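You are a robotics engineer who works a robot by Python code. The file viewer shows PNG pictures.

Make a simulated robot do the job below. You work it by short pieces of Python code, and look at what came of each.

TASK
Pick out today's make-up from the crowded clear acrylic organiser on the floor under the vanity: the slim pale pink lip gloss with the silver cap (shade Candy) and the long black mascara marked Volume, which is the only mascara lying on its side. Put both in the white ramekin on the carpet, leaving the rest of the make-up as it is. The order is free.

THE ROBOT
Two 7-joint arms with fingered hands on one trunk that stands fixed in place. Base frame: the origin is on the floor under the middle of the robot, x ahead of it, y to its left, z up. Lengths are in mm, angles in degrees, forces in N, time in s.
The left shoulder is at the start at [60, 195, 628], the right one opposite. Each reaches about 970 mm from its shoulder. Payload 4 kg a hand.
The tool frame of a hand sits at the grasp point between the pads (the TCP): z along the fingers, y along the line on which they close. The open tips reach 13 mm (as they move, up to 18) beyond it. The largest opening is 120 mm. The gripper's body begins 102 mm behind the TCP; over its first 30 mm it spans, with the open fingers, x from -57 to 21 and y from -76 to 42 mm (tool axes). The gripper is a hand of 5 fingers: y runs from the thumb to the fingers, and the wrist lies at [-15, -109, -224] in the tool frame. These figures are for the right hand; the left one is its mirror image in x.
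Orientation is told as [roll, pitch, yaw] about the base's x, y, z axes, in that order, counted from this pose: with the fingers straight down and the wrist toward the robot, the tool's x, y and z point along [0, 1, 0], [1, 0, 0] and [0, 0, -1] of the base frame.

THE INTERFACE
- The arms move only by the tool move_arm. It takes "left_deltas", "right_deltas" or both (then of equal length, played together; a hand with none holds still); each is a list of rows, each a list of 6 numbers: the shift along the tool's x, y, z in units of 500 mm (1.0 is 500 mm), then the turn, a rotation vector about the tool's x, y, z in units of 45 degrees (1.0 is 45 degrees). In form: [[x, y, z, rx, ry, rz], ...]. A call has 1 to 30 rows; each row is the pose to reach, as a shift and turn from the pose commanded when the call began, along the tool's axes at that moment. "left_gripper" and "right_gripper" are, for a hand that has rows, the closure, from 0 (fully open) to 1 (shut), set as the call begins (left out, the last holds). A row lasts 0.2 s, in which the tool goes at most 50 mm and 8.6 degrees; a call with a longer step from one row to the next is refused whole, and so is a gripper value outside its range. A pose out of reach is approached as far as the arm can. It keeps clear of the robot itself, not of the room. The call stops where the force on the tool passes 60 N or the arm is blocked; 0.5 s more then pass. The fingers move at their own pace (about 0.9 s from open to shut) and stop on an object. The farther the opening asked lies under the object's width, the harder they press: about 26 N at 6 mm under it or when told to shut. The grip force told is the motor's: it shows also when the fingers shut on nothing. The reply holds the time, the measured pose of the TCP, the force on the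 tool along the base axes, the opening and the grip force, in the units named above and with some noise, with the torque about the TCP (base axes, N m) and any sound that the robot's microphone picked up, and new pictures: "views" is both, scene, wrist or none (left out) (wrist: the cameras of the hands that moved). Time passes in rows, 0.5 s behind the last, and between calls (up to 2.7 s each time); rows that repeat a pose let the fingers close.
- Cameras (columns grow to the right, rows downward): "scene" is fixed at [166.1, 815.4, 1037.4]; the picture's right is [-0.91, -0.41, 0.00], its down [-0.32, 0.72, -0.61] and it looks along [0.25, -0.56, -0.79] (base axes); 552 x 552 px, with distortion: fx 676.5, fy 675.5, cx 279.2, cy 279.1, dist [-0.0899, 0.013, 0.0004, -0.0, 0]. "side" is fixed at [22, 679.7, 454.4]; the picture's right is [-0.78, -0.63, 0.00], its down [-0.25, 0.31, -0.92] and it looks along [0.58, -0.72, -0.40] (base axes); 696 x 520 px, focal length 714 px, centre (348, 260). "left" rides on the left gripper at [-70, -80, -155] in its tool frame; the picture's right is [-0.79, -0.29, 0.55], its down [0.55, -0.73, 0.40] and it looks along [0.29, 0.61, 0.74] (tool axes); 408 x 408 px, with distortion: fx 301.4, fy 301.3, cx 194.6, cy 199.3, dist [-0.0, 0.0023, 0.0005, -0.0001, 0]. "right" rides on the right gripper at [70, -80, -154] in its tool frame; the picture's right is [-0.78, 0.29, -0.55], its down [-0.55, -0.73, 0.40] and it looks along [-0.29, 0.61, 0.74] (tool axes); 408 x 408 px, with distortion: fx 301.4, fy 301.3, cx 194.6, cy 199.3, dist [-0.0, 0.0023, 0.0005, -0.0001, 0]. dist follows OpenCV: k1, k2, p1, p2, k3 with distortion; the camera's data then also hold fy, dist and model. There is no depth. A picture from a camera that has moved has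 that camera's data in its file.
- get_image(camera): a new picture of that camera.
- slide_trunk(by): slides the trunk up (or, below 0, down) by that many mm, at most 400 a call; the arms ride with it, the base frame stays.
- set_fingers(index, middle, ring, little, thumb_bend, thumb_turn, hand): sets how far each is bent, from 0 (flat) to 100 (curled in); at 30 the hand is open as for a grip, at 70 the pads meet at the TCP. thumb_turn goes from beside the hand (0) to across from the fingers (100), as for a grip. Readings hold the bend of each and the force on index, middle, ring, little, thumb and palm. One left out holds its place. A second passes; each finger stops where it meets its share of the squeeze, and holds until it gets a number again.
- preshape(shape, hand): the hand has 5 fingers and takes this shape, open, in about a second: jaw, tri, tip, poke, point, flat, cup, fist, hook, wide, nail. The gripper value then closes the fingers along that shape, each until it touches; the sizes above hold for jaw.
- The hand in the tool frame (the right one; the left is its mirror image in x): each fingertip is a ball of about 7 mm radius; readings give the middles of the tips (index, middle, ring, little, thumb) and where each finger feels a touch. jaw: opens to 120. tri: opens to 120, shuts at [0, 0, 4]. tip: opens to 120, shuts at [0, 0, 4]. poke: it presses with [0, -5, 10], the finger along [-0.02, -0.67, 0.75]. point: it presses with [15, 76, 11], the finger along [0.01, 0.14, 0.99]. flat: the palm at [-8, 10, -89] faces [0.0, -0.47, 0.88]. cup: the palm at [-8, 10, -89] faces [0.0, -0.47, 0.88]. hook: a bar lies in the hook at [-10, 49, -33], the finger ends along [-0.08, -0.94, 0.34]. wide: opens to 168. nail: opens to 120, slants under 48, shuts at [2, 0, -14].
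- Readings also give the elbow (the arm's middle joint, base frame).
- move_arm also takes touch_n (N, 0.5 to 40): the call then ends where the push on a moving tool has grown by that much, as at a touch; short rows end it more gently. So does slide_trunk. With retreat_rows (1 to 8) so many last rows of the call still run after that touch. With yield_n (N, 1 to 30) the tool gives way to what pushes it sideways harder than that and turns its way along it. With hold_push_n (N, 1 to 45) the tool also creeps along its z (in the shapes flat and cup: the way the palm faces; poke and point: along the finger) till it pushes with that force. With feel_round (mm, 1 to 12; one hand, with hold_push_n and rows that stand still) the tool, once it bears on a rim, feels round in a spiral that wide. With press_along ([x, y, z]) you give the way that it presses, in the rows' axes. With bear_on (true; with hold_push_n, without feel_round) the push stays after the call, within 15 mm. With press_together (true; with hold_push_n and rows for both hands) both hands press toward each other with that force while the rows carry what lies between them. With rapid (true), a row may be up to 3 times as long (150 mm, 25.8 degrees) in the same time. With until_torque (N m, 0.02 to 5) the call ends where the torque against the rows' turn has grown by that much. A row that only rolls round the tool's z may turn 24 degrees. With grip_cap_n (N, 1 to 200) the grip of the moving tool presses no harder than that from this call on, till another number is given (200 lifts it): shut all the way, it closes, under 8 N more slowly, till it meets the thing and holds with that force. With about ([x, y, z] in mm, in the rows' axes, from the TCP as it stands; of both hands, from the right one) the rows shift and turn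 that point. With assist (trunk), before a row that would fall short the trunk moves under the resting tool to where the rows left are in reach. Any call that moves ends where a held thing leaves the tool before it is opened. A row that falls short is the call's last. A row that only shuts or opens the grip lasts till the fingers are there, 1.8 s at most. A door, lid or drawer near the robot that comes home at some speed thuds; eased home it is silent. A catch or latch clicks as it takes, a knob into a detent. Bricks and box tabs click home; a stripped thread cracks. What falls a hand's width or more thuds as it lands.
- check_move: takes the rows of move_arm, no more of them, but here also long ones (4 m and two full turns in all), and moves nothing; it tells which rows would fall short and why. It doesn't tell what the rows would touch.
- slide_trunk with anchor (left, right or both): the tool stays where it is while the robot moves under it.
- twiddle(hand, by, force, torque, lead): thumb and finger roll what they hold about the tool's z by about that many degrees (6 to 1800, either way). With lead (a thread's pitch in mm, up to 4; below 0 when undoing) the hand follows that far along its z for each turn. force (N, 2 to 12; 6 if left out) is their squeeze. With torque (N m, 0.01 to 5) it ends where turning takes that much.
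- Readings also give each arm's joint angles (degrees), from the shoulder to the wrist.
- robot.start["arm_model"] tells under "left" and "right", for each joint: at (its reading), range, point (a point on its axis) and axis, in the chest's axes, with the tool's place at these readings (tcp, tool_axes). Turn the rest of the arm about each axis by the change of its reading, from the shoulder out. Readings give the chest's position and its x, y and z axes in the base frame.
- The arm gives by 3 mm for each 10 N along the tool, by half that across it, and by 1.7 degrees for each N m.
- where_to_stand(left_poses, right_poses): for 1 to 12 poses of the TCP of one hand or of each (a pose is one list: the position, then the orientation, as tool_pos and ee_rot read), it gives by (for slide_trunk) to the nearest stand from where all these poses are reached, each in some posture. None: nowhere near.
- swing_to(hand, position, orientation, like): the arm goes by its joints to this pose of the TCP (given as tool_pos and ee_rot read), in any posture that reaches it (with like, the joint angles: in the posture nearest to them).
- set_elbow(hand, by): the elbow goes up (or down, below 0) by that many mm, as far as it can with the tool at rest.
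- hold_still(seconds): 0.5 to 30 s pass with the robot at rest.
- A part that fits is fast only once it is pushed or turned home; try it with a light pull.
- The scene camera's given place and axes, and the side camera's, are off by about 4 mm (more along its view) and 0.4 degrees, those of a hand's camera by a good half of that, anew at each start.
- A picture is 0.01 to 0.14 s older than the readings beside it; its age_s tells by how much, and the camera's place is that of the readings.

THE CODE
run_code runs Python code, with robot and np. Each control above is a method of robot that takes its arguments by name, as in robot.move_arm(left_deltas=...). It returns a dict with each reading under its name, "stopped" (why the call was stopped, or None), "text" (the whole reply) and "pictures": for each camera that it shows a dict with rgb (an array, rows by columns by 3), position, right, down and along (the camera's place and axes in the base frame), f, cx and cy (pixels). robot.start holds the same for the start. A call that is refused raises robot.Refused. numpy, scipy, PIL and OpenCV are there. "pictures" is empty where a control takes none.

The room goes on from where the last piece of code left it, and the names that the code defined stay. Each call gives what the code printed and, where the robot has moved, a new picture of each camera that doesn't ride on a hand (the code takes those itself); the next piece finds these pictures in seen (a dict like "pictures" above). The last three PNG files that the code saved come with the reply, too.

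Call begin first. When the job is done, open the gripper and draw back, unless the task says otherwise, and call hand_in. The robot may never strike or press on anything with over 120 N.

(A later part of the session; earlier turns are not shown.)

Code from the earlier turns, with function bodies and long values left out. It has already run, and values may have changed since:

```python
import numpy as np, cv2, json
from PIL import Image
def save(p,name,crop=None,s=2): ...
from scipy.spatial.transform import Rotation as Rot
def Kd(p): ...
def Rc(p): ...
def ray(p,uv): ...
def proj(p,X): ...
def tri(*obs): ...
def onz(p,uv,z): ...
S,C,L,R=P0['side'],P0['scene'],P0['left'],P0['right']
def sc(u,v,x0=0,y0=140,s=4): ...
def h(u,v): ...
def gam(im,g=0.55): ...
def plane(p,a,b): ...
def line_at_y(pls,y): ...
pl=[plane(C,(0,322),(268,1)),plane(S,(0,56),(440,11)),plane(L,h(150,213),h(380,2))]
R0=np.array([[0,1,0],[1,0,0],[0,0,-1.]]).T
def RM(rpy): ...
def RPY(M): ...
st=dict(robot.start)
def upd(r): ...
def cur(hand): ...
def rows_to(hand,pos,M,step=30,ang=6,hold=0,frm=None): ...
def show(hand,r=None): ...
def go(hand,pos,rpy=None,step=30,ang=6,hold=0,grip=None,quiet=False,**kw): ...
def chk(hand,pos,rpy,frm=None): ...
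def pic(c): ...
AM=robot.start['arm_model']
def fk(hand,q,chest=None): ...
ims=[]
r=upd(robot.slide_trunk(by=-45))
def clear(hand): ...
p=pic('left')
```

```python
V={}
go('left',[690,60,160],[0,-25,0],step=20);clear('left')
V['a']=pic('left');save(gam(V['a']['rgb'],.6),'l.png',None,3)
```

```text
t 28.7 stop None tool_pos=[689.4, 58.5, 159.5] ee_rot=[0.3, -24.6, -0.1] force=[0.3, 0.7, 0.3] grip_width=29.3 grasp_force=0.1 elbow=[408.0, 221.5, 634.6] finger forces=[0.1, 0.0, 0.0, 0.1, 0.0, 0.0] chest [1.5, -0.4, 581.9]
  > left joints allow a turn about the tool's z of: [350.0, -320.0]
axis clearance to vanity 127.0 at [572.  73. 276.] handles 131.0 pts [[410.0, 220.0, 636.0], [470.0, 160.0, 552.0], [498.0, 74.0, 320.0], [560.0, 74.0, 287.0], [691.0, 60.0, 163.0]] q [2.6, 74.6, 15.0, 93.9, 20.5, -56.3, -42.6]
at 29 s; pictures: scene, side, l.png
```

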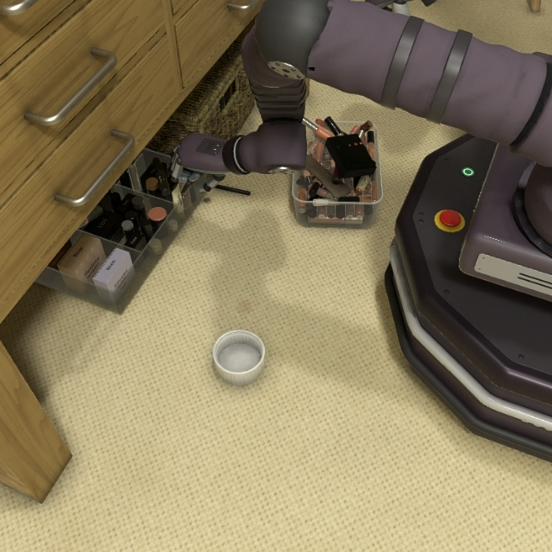

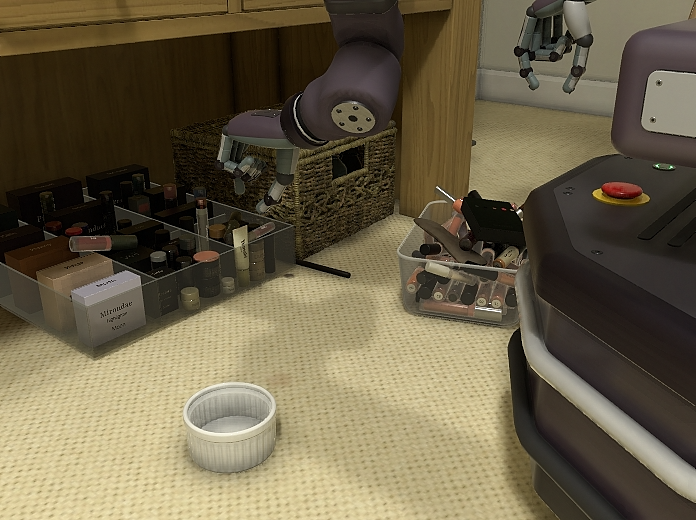

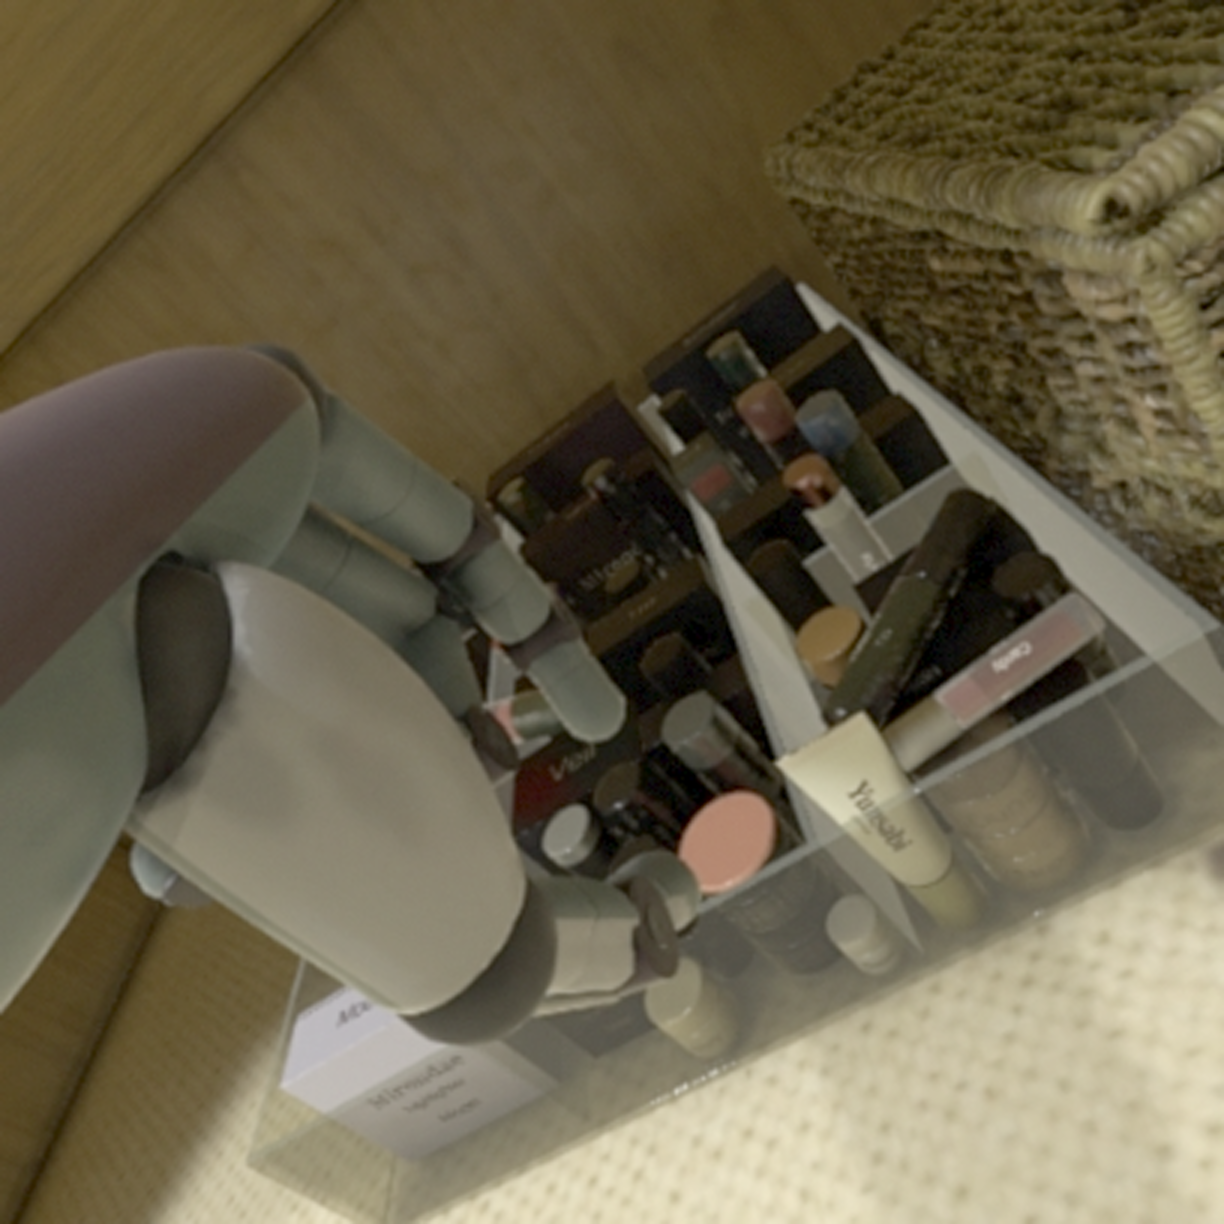

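```python
def pics(c,n=4):
    ps=[pic(c) for i in range(n)]
    p=dict(ps[-1]);p['rgb']=np.mean([q['rgb'] for q in ps],0).round().astype(np.uint8)
    for k in('position','right','down','along'):p[k]=np.mean([q[k] for q in ps],0)
    return p
V['a']=pics('left')
go('left',[760,70,150],[0,-25,0],step=15,hold=2);clear('left')
V['b']=pics('left');save(gam(V['b']['rgb'],.55),'b.png',None,3)
```

```text
t 30.2 stop None tool_pos=[760.2, 70.9, 150.7] ee_rot=[-0.4, -25.4, 0.2] force=[0.8, 0.0, 0.4] grip_width=29.3 grasp_force=0.0 elbow=[413.7, 213.0, 607.4] finger forces=[0.0, 0.0, 0.0, 0.0, 0.0, 0.0] chest [1.8, 0.6, 581.2]
  > left joints allow a turn about the tool's z of: [140.0, -110.0]
axis clearance to vanity 96.0 at [611.  87. 286.] handles 87.0 pts [[413.0, 216.0, 608.0], [493.0, 166.0, 534.0], [566.0, 87.0, 309.0], [628.0, 87.0, 277.0], [761.0, 71.0, 154.0]] q [3.3, 79.1, 14.5, 78.2, 20.6, -45.4, -45.8]
at 30 s; pictures: scene, side, b.png
```

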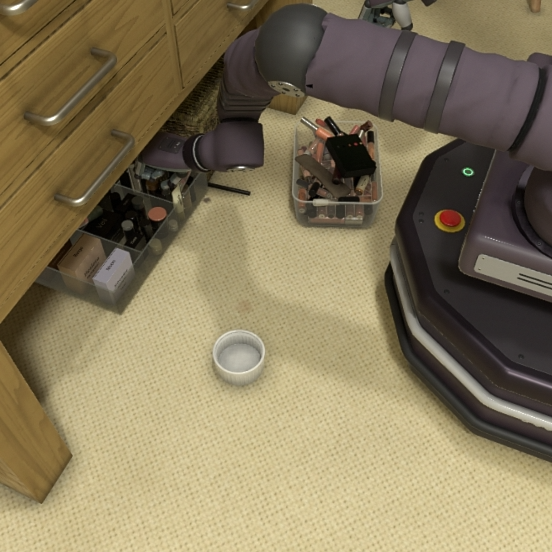

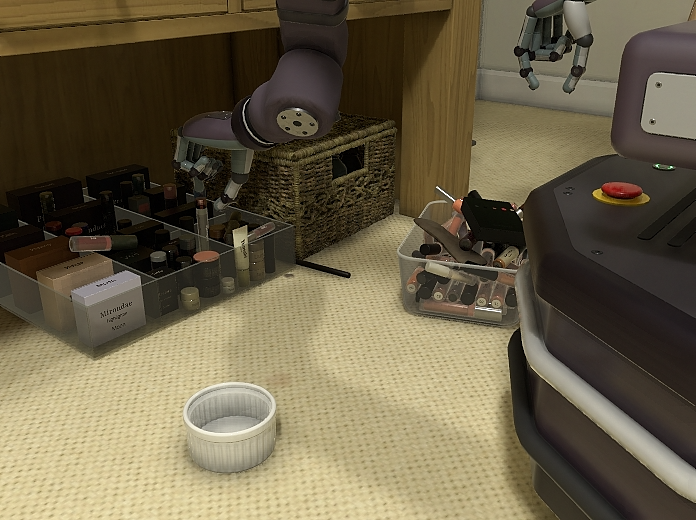

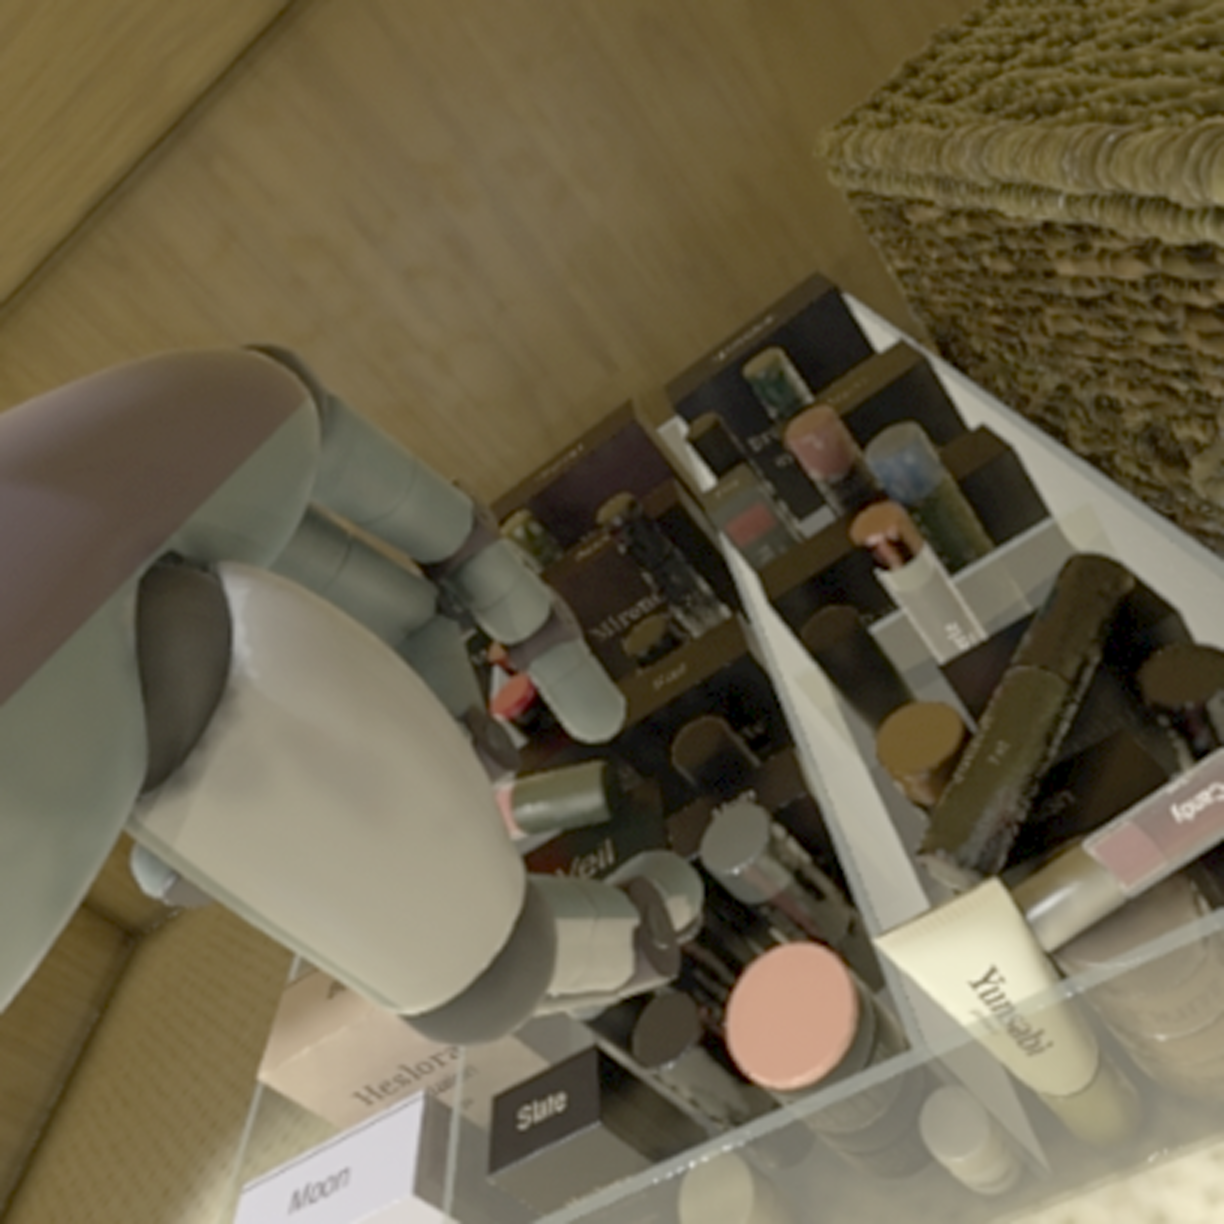

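```python
go('left',[755,10,140],[0,-22,0],step=15,hold=2);clear('left')
V['c']=pics('left');save(gam(V['c']['rgb'],.5),'c.png',(168,140,408,380),5)
go('left',[745,20,150],[0,-20,-35],step=15,hold=2);clear('left')
V['d']=pics('left');save(gam(V['d']['rgb'],.5),'d.png',None,3)
```

```text
t 31.8 stop None tool_pos=[754.0, 10.0, 137.7] ee_rot=[0.1, -21.9, 0.0] force=[-0.2, 0.1, 0.5] grip_width=29.3 grasp_force=0.0 elbow=[415.5, 168.1, 594.1] finger forces=[0.0, 0.0, 0.0, 0.1, 0.0, 0.1] chest [1.8, 0.5, 581.2]
  > left joints allow a turn about the tool's z of: [120.0, -90.0]
axis clearance to vanity 97.0 at [603.  26. 289.] handles 85.0 pts [[414.0, 172.0, 596.0], [496.0, 117.0, 528.0], [570.0, 26.0, 309.0], [630.0, 26.0, 273.0], [755.0, 12.0, 142.0]] q [-2.7, 83.3, 14.7, 70.9, 31.8, -42.8, -53.1]
t 33.6 stop None tool_pos=[745.1, 21.3, 152.7] ee_rot=[0.4, -20.1, -35.3] force=[0.3, -0.3, 0.4] grip_width=29.3 grasp_force=0.1 elbow=[405.7, 267.9, 598.6] finger forces=[0.1, 0.0, 0.0, 0.0, 0.1, 0.0] chest [1.8, 0.7, 581.2]
  > left joints allow a turn about the tool's z of: [80.0, -140.0]
axis clearance to vanity 62.0 at [617. 129. 322.] handles 62.0 pts [[407.0, 269.0, 600.0], [492.0, 220.0, 532.0], [608.0, 135.0, 329.0], [656.0, 102.0, 291.0], [747.0, 21.0, 156.0]] q [12.8, 77.6, 23.4, 78.9, -13.1, -16.4, -46.1]
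at 34 s; pictures: scene, side, c.png, d.png
```

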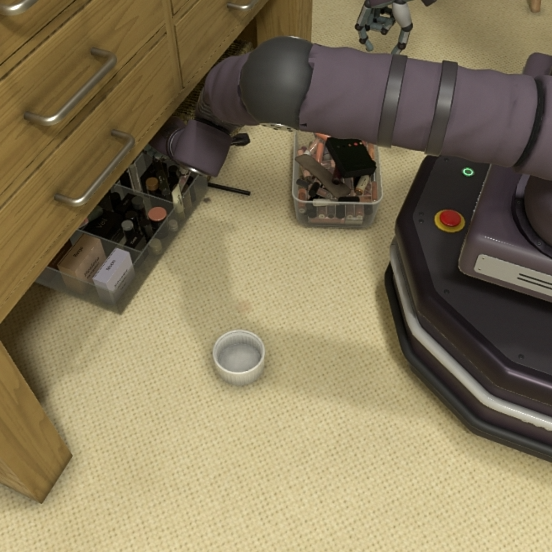

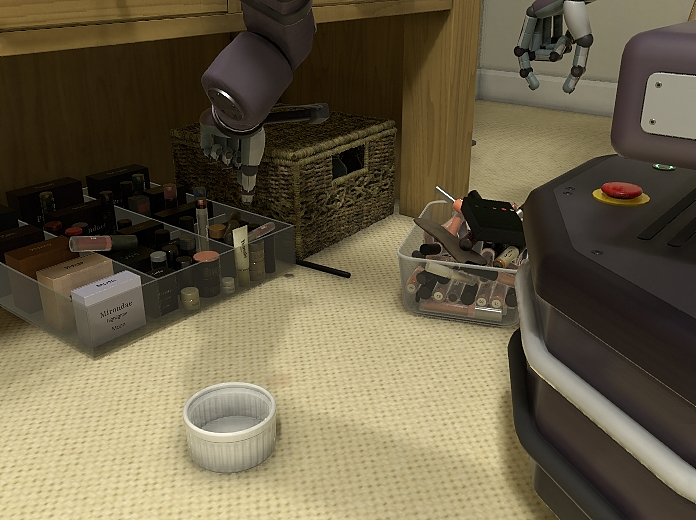

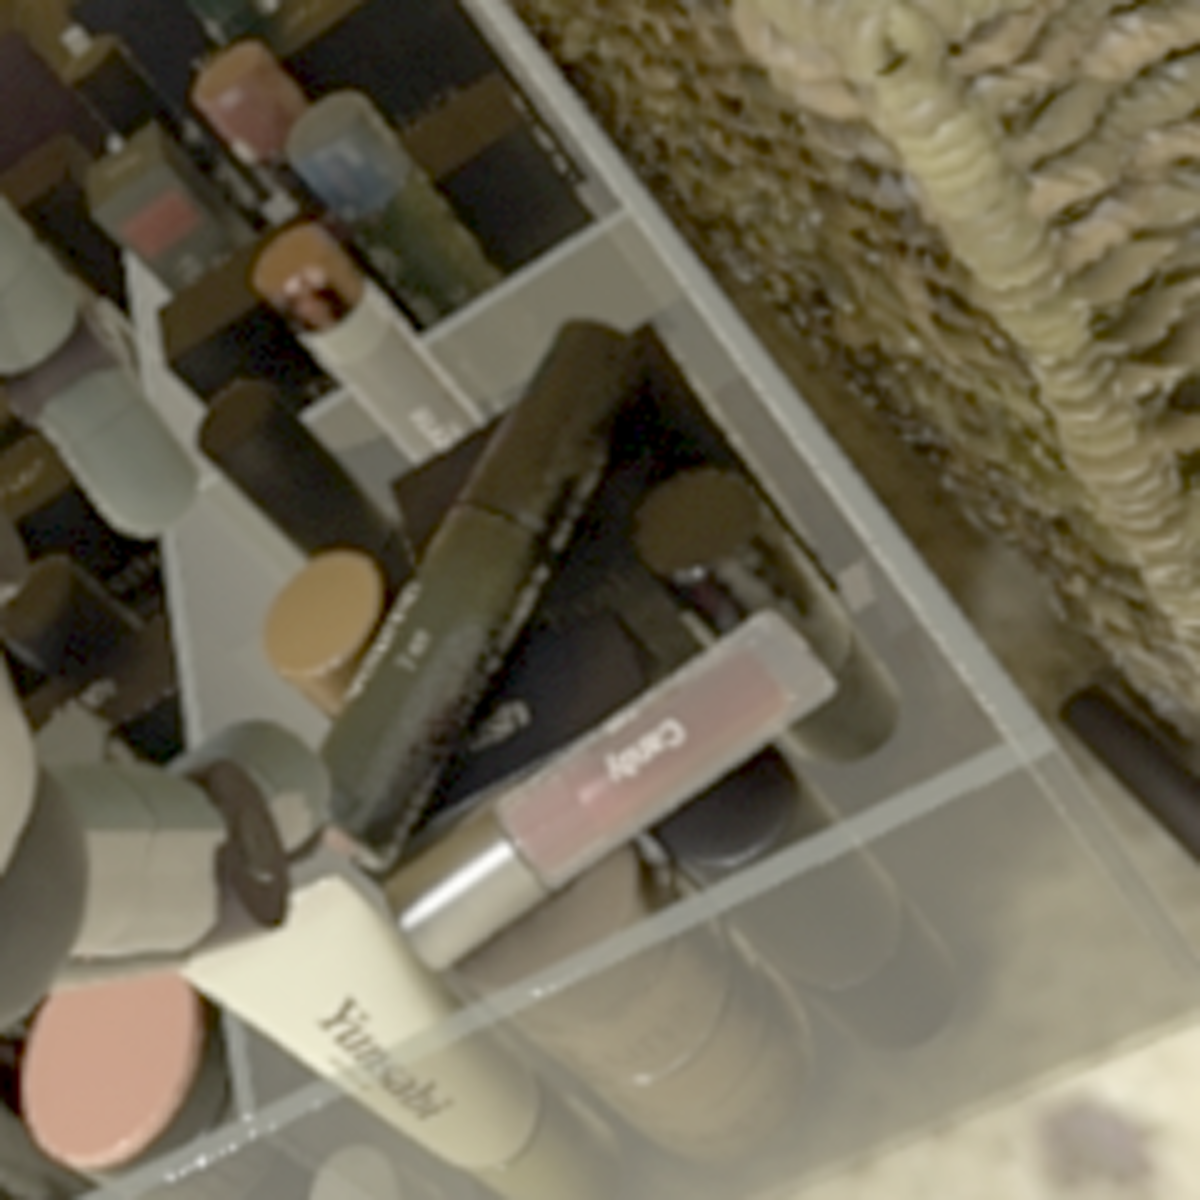

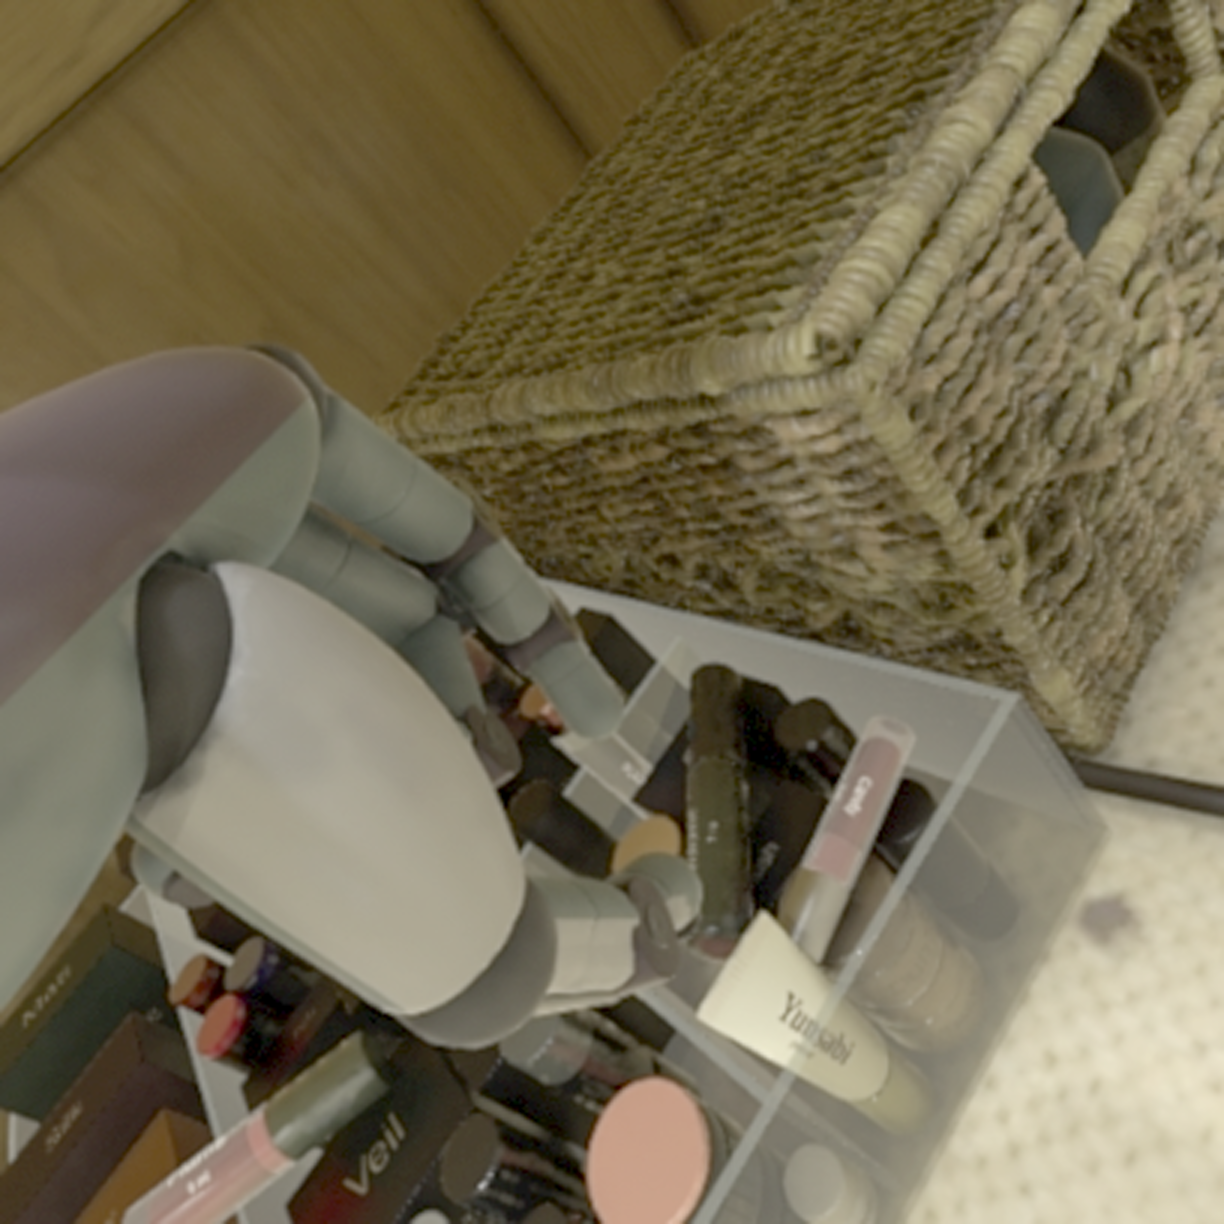

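```python
go('left',[700,20,150],[0,-20,0],step=15,hold=1);clear('left')
def t3(u,v): return ((u+.5)/3-.5,(v+.5)/3-.5)
def c5(u,v): return sc(u,v,168,140,5)
a,b,c,d=[V[k] for k in 'abcd']
print('Candy label',tri((a,t3(1012,657)),(c,c5(645,750)),(d,t3(858,795))))
print('gold cap',tri((a,t3(828,635)),(b,t3(921,740)),(c,c5(324,611))))
print('7ml',tri((a,t3(884,637)),(b,t3(998,752)),(c,c5(414,650)),(d,t3(711,830))))
print('tube corner L',tri((a,t3(776,763)),(b,t3(877,939)),(c,c5(185,967)),(d,t3(697,1014))))
print('tube corner R',tri((a,t3(863,712)),(b,t3(997,877)),(c,c5(340,875)),(d,t3(764,910))))
print('dark round cap',tri((a,t3(1025,573)),(b,t3(1185,674)),(c,c5(698,520)),(d,t3(805,723))))
print('copper cap',tri((a,t3(805,472)),(b,t3(878,522)),(c,c5(292,255))))
print('dark stick',tri((a,t3(772,558)),(b,t3(830,625)),(c,c5(238,415)),(d,t3(535,802))))
print('peach',tri((a,t3(727,841)),(b,t3(792,1015)),(c,c5(110,1060)),(d,t3(648,1155))))
print('corner',tri((c,c5(1045,742)),(d,t3(1012,693))))
print('gloss bottom end',tri((a,t3(1088,611)),(c,c5(803,651)),(d,t3(892,725))))
print('gloss neck',tri((a,t3(947,703)),(b,t3(1105,865)),(c,c5(524,843)),(d,t3(825,872))))
print('gloss cap end',tri((a,t3(893,748)),(b,t3(1027,920)),(c,c5(410,925)),(d,t3(800,945))))
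print('masc far',tri((a,t3(972,503)),(b,t3(1100,570)),(c,c5(597,340)),(d,t3(717,677))))
print('masc seam',tri((a,t3(925,583)),(b,t3(1047,676)),(c,c5(502,515)),(d,t3(718,762))))
print('masc near',tri((b,t3(958,858)),(c,c5(360,825)),(d,t3(722,930))))
print('box corner',tri((a,t3(855,585)),(b,t3(940,664)),(c,c5(392,487)),(d,t3(637,797))))
print('box corner2',tri((b,t3(1142,735)),(c,c5(615,605))))
print('basket corner',tri((a,t3(1112,207)),(d,t3(826,345))))
def ortho(p,z,x0=710,x1=870,y0=-80,y1=80,s=4,g=.5,grid=True):
    xs=np.arange(x1,x0,-1/s);ys=np.arange(y1,y0,-1/s)
    X,Y=np.meshgrid(xs,ys,indexing='ij')
    uv=proj(p,np.c_[X.ravel(),Y.ravel(),np.full(X.size,z)]).reshape(*X.shape,2).astype(np.float32)
    im=np.ascontiguousarray(gam(cv2.remap(p['rgb'],uv[...,0],uv[...,1],cv2.INTER_CUBIC),g))
    if grid:
        for x in range(x0-x0%20+20,x1,20):
            for y in range(y0-y0%20+20,y1,20):
                cv2.circle(im,(int((y1-y)*s),int((x1-x)*s)),1,(0,255,255),-1)
            cv2.putText(im,str(x),(0,int((x1-x)*s)),0,.4,(0,255,255))
        for y in range(y0-y0%20+20,y1,20): cv2.putText(im,str(y),(int((y1-y)*s)-8,12),0,.4,(0,255,255))
    return im
Image.fromarray(np.vstack([np.hstack([ortho(a,75),ortho(b,75)]),np.hstack([ortho(c,75),ortho(d,75)])])).save('o.png')
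```

```text
t 36.0 stop None tool_pos=[701.5, 19.1, 150.4] ee_rot=[-0.2, -19.8, -0.1] force=[0.5, -0.2, -0.7] grip_width=29.3 grasp_force=0.1 elbow=[411.6, 193.1, 628.7] finger forces=[0.1, 0.0, 0.0, 0.0, 0.0, 0.0] chest [1.7, 0.6, 581.5]
  > left joints allow a turn about the tool's z of: [230.0, -130.0]
axis clearance to vanity 111.0 at [582.  36. 288.] handles 112.0 pts [[412.0, 194.0, 627.0], [481.0, 132.0, 551.0], [523.0, 36.0, 326.0], [582.0, 36.0, 288.0], [702.0, 20.0, 153.0]] q [-1.0, 77.4, 16.0, 85.1, 30.2, -48.8, -49.7]
Candy label (array([755.6, -20.5,  79.7]), [0.8, 0.3, 0.6])
gold cap (array([817.3,  23.5,  73.5]), [0.3, 0.2, 0.2])
7ml (array([792.1,   6.9,  80.5]), [0.5, 1.4, 0.7, 1.1])
tube corner L (array([748.7,  48. ,  95.3]), [1.2, 1.1, 1.6, 1.0])
tube corner R (array([747.9,  20.1,  96.6]), [0.6, 1.3, 0.6, 1.1])
dark round cap (array([800.2, -39.8,  65.6]), [0.4, 1.6, 0.8, 1.3])
copper cap (array([ 8.828e+02, -7.000e-01,  9.930e+01]), [0.9, 0.5, 0.4])
dark stick (array([872. ,  28.6,  81.6]), [0.8, 2.2, 0.4, 1.4])
peach (array([762. ,  82.4,  67.1]), [0.2, 1.3, 1.3, 0.6])
corner (array([734.6, -62.9,  76.3]), [0.4, 0.4])
gloss bottom end (array([762.1, -44.3,  74.6]), [1.2, 0.5, 1.0])
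gloss neck (array([754.5,   1.4,  77.2]), [0.6, 1.6, 1.2, 0.9])
gloss cap end (array([750.1,  20.6,  77.4]), [0.2, 1.8, 0.6, 1.5])
masc far (array([837.5, -41.8,  75.1]), [0.9, 1.2, 1.1, 1.4])
masc seam (array([811.8, -13.6,  75.6]), [1.0, 1.3, 0.7, 1.4])
masc near (array([776.1,  27.9,  72. ]), [2.2, 2.1, 1.1])
box corner (array([845.5,   7. ,  66.7]), [0.6, 2.3, 0.9, 1.5])
box corner2 (array([795.3, -22.1,  61.7]), [0.8, 0.8])
basket corner (array([747.2, -83.3, 176.9]), [0.0, 0.0])
at 36 s; pictures: scene, side, o.png
```

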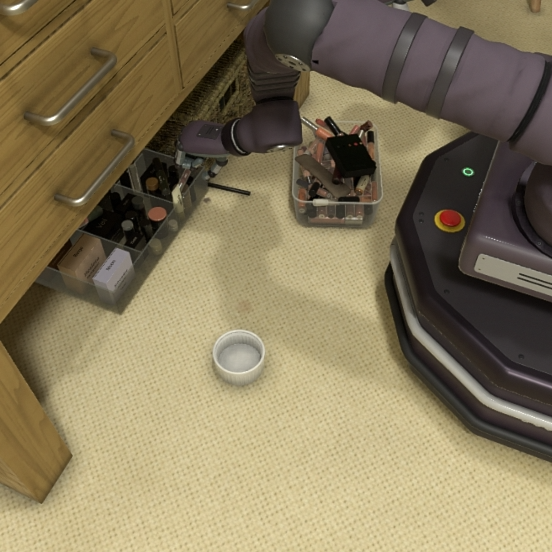

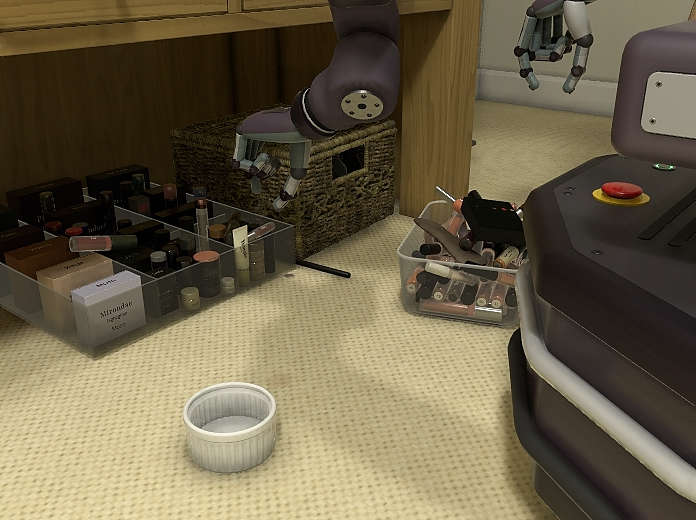

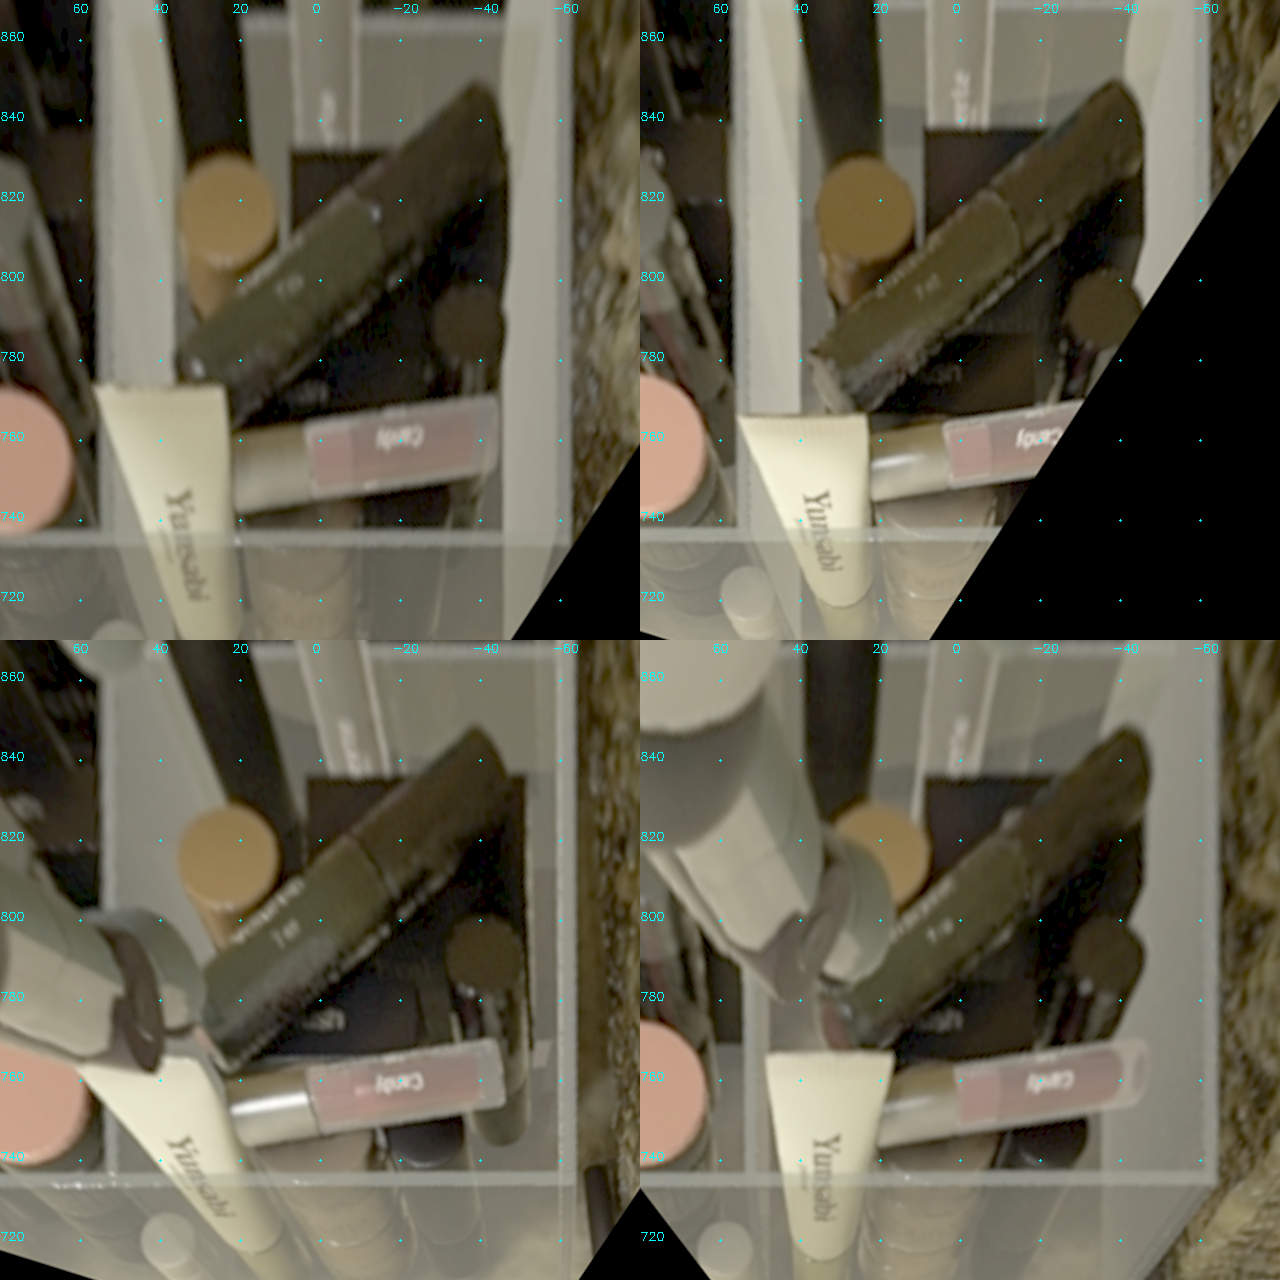

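```python
go('left',[670,70,150],[0,-35,-10],step=20);
go('left',[675,70,105],[0,-40,-10],step=15,hold=2);clear('left')
V['e']=e=pics('left')
save(gam(e['rgb'],.5),'e.png',(168,100,408,340),5)
r=upd(robot.hold_still(seconds=0.5))
p0,M=cur('left');tips=np.array(st['left_fingertips']);print(tips)
im=cv2.resize(gam(e['rgb'],.6),None,fx=8,fy=8,interpolation=cv2.INTER_CUBIC)
camT=np.array([-70,-80,-155.])
Tcam={k:(M.T@(e[k]-p0) if k=='position' else M.T@e[k]) for k in('position','right','down','along')};print(Tcam)
for i in (0,4):
    X=p0+M@tips[i];uv=proj(e,X)[0];dist=(X-e['position'])@e['along']
    cv2.circle(im,tuple(((uv+.5)*8).astype(int)),int(7*301/dist*8),(255,0,0),1);cv2.circle(im,tuple(((uv+.5)*8).astype(int)),2,(255,0,0),-1)
Image.fromarray(im[150*8:350*8,120*8:270*8]).save('f.png')
```

```text
t 37.2 stop None tool_pos=[668.7, 69.4, 150.2] ee_rot=[0.2, -35.0, -9.8] force=[-0.3, 1.2, -0.2] grip_width=29.3 grasp_force=0.1 elbow=[409.2, 246.7, 610.3] finger forces=[0.0, 0.0, 0.0, 0.1, 0.1, 0.1] chest [1.7, 0.7, 581.5]
  > left joints allow a turn about the tool's z of: [350.0, -320.0]
t 38.5 stop None tool_pos=[675.5, 71.0, 103.7] ee_rot=[-0.2, -39.8, -9.7] force=[-0.4, 0.4, -1.0] grip_width=29.3 grasp_force=0.1 elbow=[409.4, 237.1, 549.5] finger forces=[0.0, 0.1, 0.2, 0.0, 0.1, 0.0] chest [1.7, 0.7, 581.5]
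  > left joints allow a turn about the tool's z of: [360.0, -310.0]
axis clearance to vanity 204.0 at [452. 164. 361.] handles 165.0 pts [[411.0, 237.0, 550.0], [450.0, 187.0, 449.0], [455.0, 125.0, 208.0], [523.0, 113.0, 192.0], [677.0, 71.0, 107.0]] q [9.3, 86.6, 9.5, 94.2, -10.7, -73.1, -30.1]
[[  0.1  22.6   5.5]
 [  8.9  -7.3 -55.8]
 [ 24.1 -10.5 -66.4]
 [ 37.  -11.4 -72.5]
 [  0.1 -21.6   3.1]]
{'position': array([ -68.83589805,  -79.26772589, -154.18286796]), 'right': array([-0.78661807, -0.2922635 ,  0.5439807 ]), 'down': array([ 0.54871436, -0.7346781 ,  0.39888366]), 'along': array([0.28315783, 0.61216849, 0.7382679 ])}
at 39 s; pictures: scene, side, e.png, f.png
```

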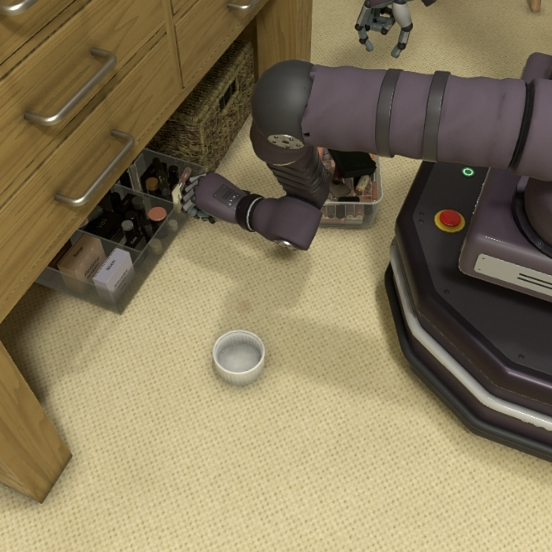

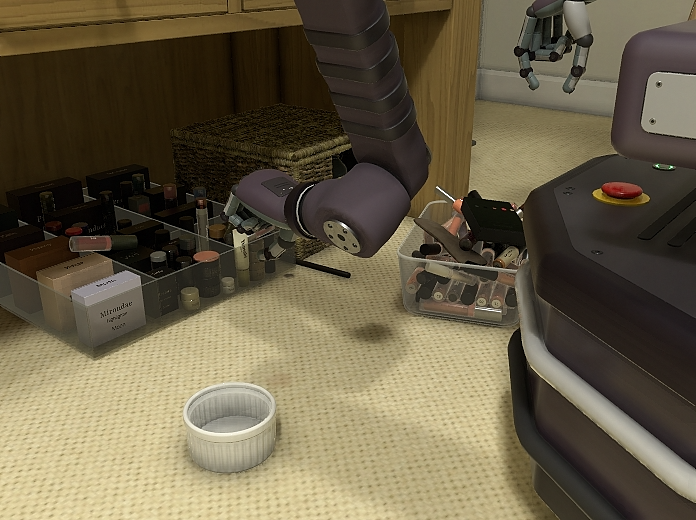

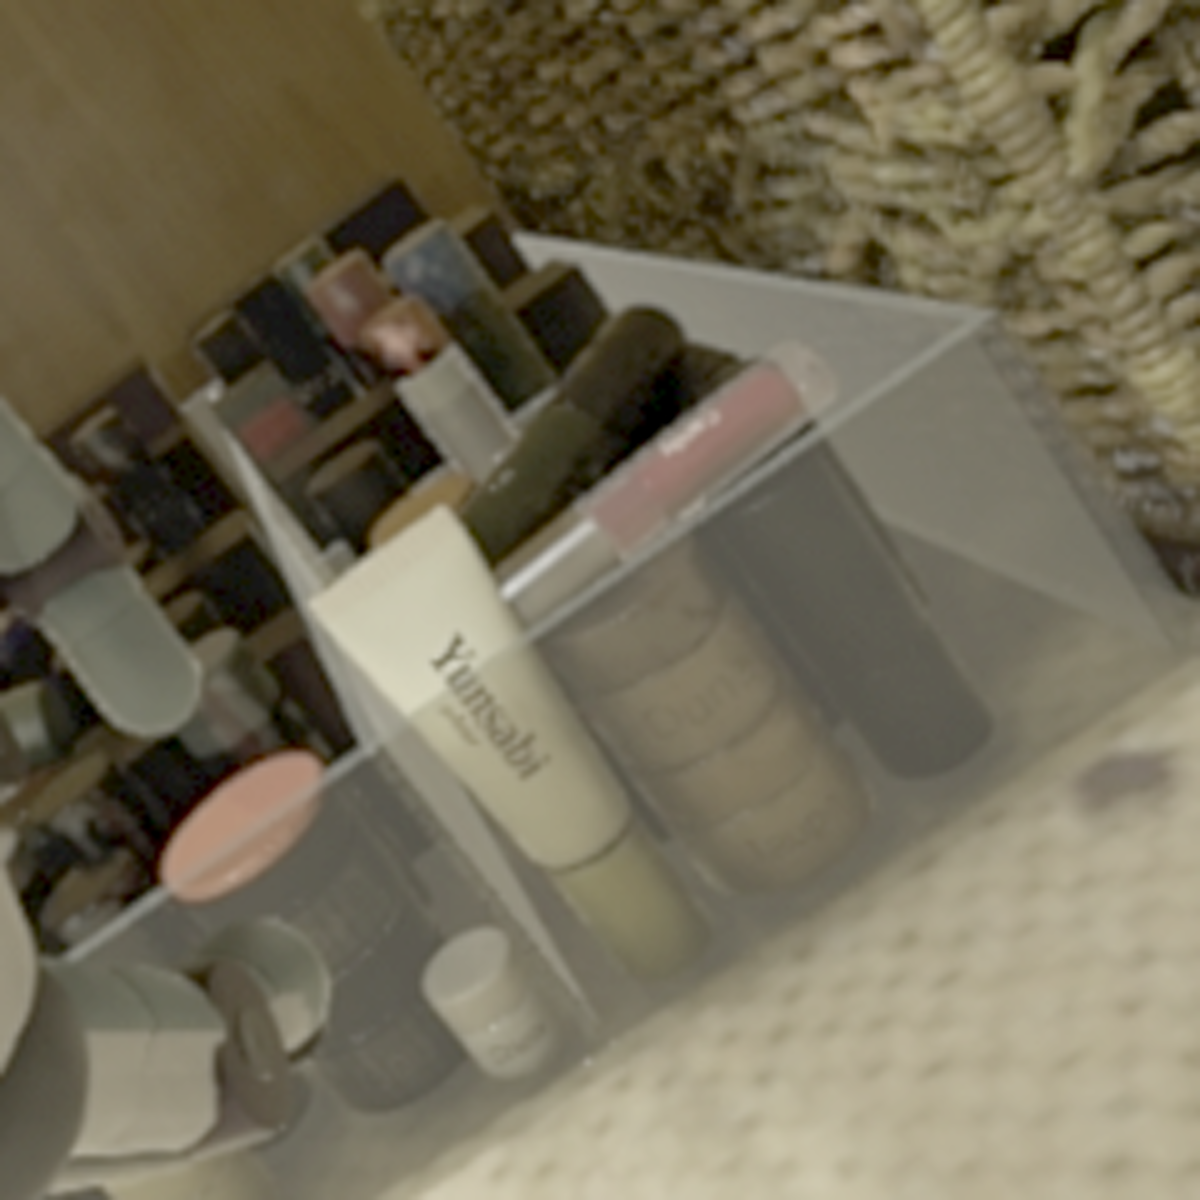

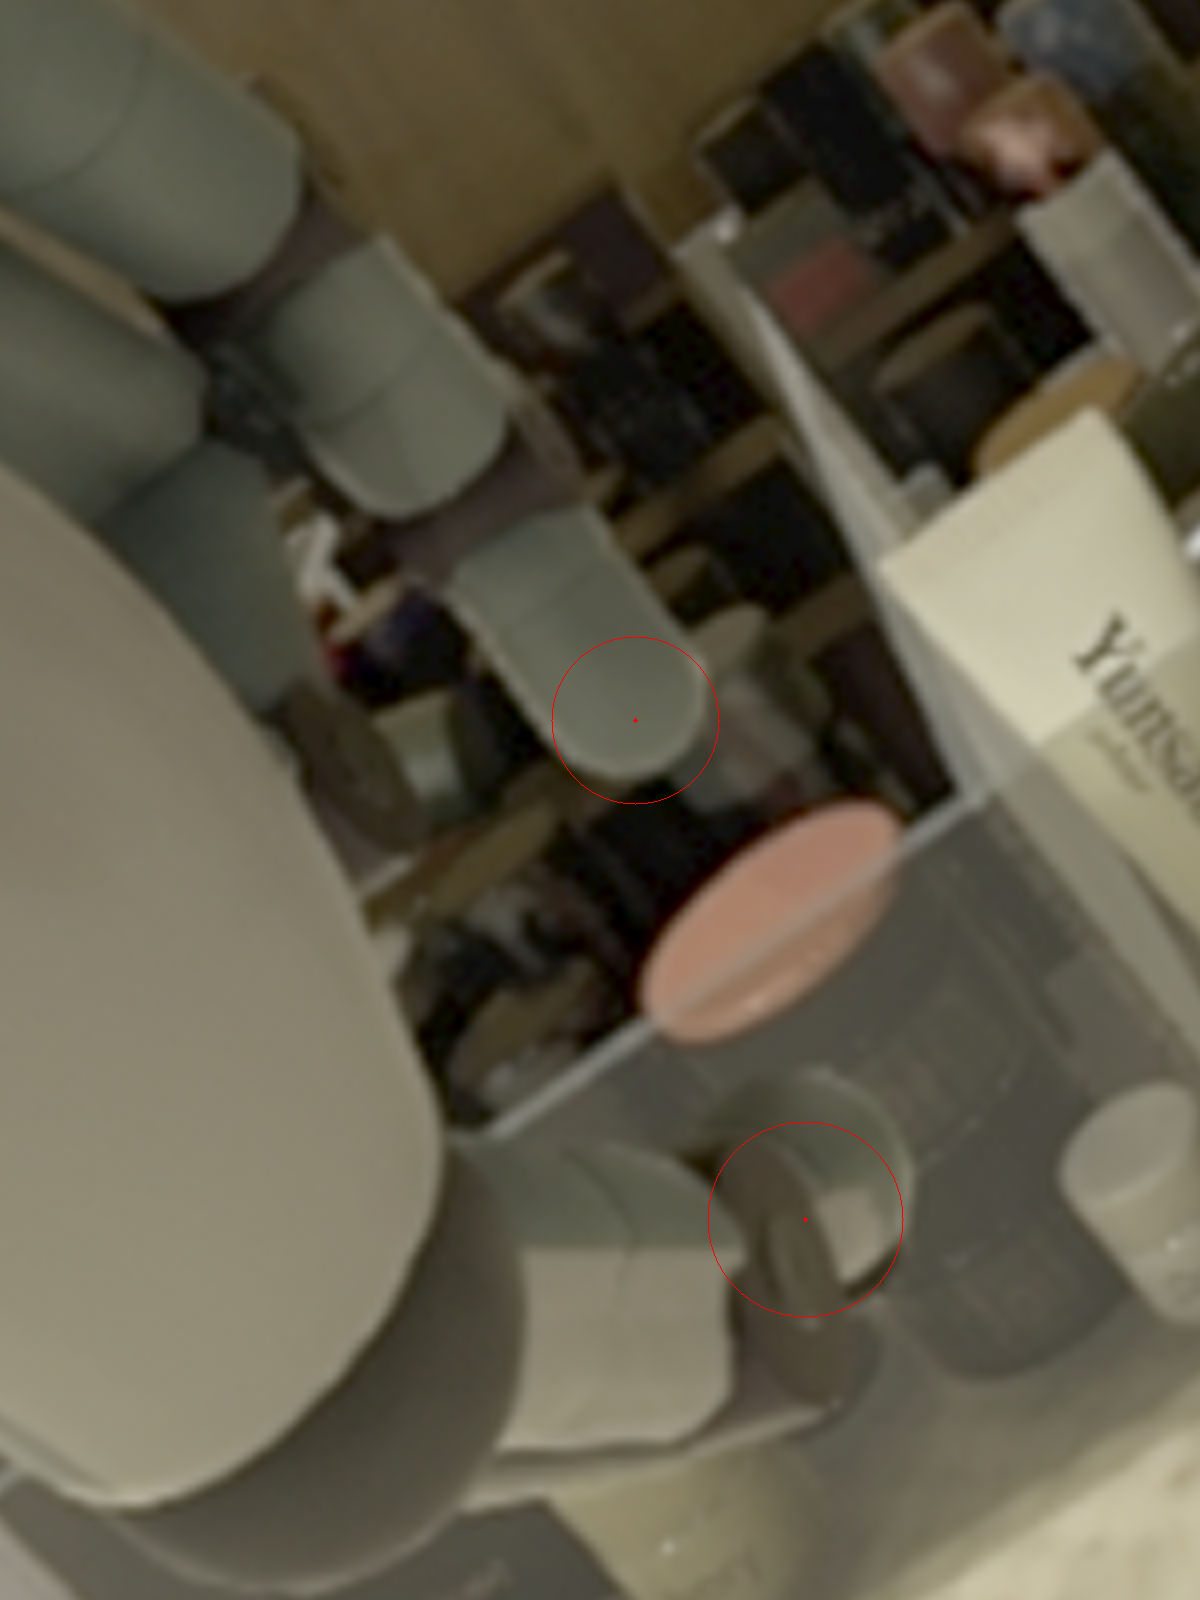

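```python
from scipy.optimize import least_squares
def e5(u,v): return sc(u,v,168,100,5)
man={
'candy':dict(a=t3(1012,657),c=c5(645,750),d=t3(858,795),e=e5(690,432)),
'gold':dict(a=t3(828,635),b=t3(921,740),c=c5(324,611)),
'7ml':dict(a=t3(884,637),b=t3(998,752),c=c5(414,650),d=t3(711,830),e=e5(501,480)),
'tubeL':dict(a=t3(776,763),b=t3(877,939),c=c5(185,967),d=t3(697,1014),e=e5(310,603)),
'tubeR':dict(a=t3(863,712),b=t3(997,877),c=c5(340,875),d=t3(764,910),e=e5(445,502)),
'peach':dict(a=t3(727,841),b=t3(792,1015),c=c5(110,1060),d=t3(648,1155),e=e5(243,826)),
'corner':dict(c=c5(1045,742),d=t3(1012,693),e=e5(988,315)),
'copper':dict(a=t3(805,472),b=t3(878,522),c=c5(292,255),e=e5(388,318)),
'stain':dict(c=c5(1095,1150),d=t3(1108,915),e=e5(1122,778)),
'white':dict(a=t3(851,920),b=t3(951,1119),d=t3(815,1178),e=e5(467,965)),
}
sift=cv2.SIFT_create(contrastThreshold=0.015)
F={}
for k in 'abcde':
    g=cv2.resize(cv2.cvtColor(gam(V[k]['rgb'],.5),cv2.COLOR_RGB2GRAY),None,fx=2,fy=2,interpolation=cv2.INTER_CUBIC)
    m=np.full(g.shape,255,np.uint8);cv2.fillPoly(m,[np.array([[0,260],[180,215],[330,320],[430,470],[485,600],[470,670],[300,720],[0,700]])],0)
    kp,de=sift.detectAndCompute(g,m);F[k]=((np.array([q.pt for q in kp])+.25)/2-.5,de)
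tracks=[v for v in man.values()]
import itertools
for i,j in itertools.combinations('abcde',2):
    ms=cv2.BFMatcher().knnMatch(F[i][1],F[j][1],k=2);n=0
    for m1,m2 in ms:
        if m1.distance<.72*m2.distance:
            u,v=F[i][0][m1.queryIdx],F[j][0][m1.trainIdx]
            X,er=tri((V[i],u),(V[j],v))
            if er[0]<2.0 and 600<X[0]<1100 and -10<X[2]<200: tracks.append({i:u,j:v});n+=1
    print(i,j,n,end='; ')
def corr(p,x,dv=None):
    Rm=Rc(p).T;q=dict(p);pos=p['position']+Rm@x[:3];Rn=Rm@Rot.from_rotvec(np.radians(x[3:6])).as_matrix()
    if dv is not None: pos=pos+dv[:3];Rn=Rot.from_rotvec(np.radians(dv[3:])).as_matrix()@Rn
    q['position']=pos;q['right'],q['down'],q['along']=Rn.T;return q
def pj(p,X):
    c=(Rc(p)@(np.atleast_2d(X)-p['position']).T).T;return c[:,:2]/c[:,2:]*p['f']+[p['cx'],p['cy']]
# nominal camera in tool frame from start data
Ms=RM(robot.start['left_ee_rot']);ps=np.array(robot.start['left_tool_pos'])
CT={'position':np.array([-70,-80,-154.6]),'right':np.array([-.7852,-.291,.5466]),'down':np.array([.5489,-.7357,.3968]),'along':np.array([.2866,.6116,.7374]),'f':301.4,'cx':194.6,'cy':199.3}
tips_obs=[(np.array([-0.4,22.4,5.1]),(120+624/8-.5,150+697/8-.5)),(np.array([-0.2,-22.6,3.7]),(120+800/8-.5,150+1182/8-.5))]
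X0=np.array([tri(*[(V[k],u) for k,u in t.items()])[0] for t in tracks])
obs={k:[(i,t[k]) for i,t in enumerate(tracks) if k in t] for k in 'abcde'}
def res(z):
    x=z[:6];dv=z[6:36].reshape(5,6);X=z[36:].reshape(-1,3);o=[x[:3]/2,x[3:]/.25,(dv[:,:3]/.5).ravel(),(dv[:,3:]/.15).ravel()]
    for n,k in enumerate('abcde'):
        q=corr(V[k],x,dv[n]);o.append(((pj(q,X[[i for i,_ in obs[k]]])-np.array([u for _,u in obs[k]]))/.5).ravel())
    q=corr(CT,x)
    for T,u in tips_obs:o.append((pj(q,T)[0]-u)/1.0)
    return np.concatenate(o)
sol=least_squares(res,np.r_[np.zeros(36),X0.ravel()],loss='soft_l1',max_nfev=25)
xL=sol.x[:6];print('\nmount',xL.round(2));print(sol.x[6:36].reshape(5,6).round(2));print(np.median(abs(sol.fun)),sol.fun[-4:])
for n,k in enumerate(man):print(k,sol.x[36:].reshape(-1,3)[n].round(1))
W={k:corr(V[k],xL,sol.x[6:36].reshape(5,6)[n]) for n,k in enumerate('abcde')}
```

```text
a b 75; a c 59; a d 23; a e 26; b c 67; b d 28; b e 4; c d 16; c e 8; d e 6; 
mount [ 0.21  2.84 -2.37  0.34  0.11 -0.01]
[[-0.14 -0.05  0.19 -0.14 -0.03  0.16]
 [-0.21 -0.51 -0.98 -0.05 -0.08 -0.05]
 [ 0.36  0.49  0.18  0.06  0.01 -0.06]
 [ 0.58  0.02 -0.16  0.03  0.07 -0.18]
 [-0.46  0.05  0.29  0.09 -0.1   0.12]]
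0.17498510763661557 [ 0.42017169 -0.71033204  0.15322615  1.01576512]
candy [753.9 -20.3  78.6]
gold [811.2  22.1  76.1]
7ml [789.8   6.7  79.9]
tubeL [745.5  47.7  95.7]
tubeR [745.3  20.1  96.2]
peach [762.   83.2  64.2]
corner [733.3 -62.6  73.8]
copper [873.3  -2.  103.3]
stain [722.1 -38.1   3.6]
white [746.4  64.6  24.9]
at 39 s; pictures: none, as the robot has not moved
```

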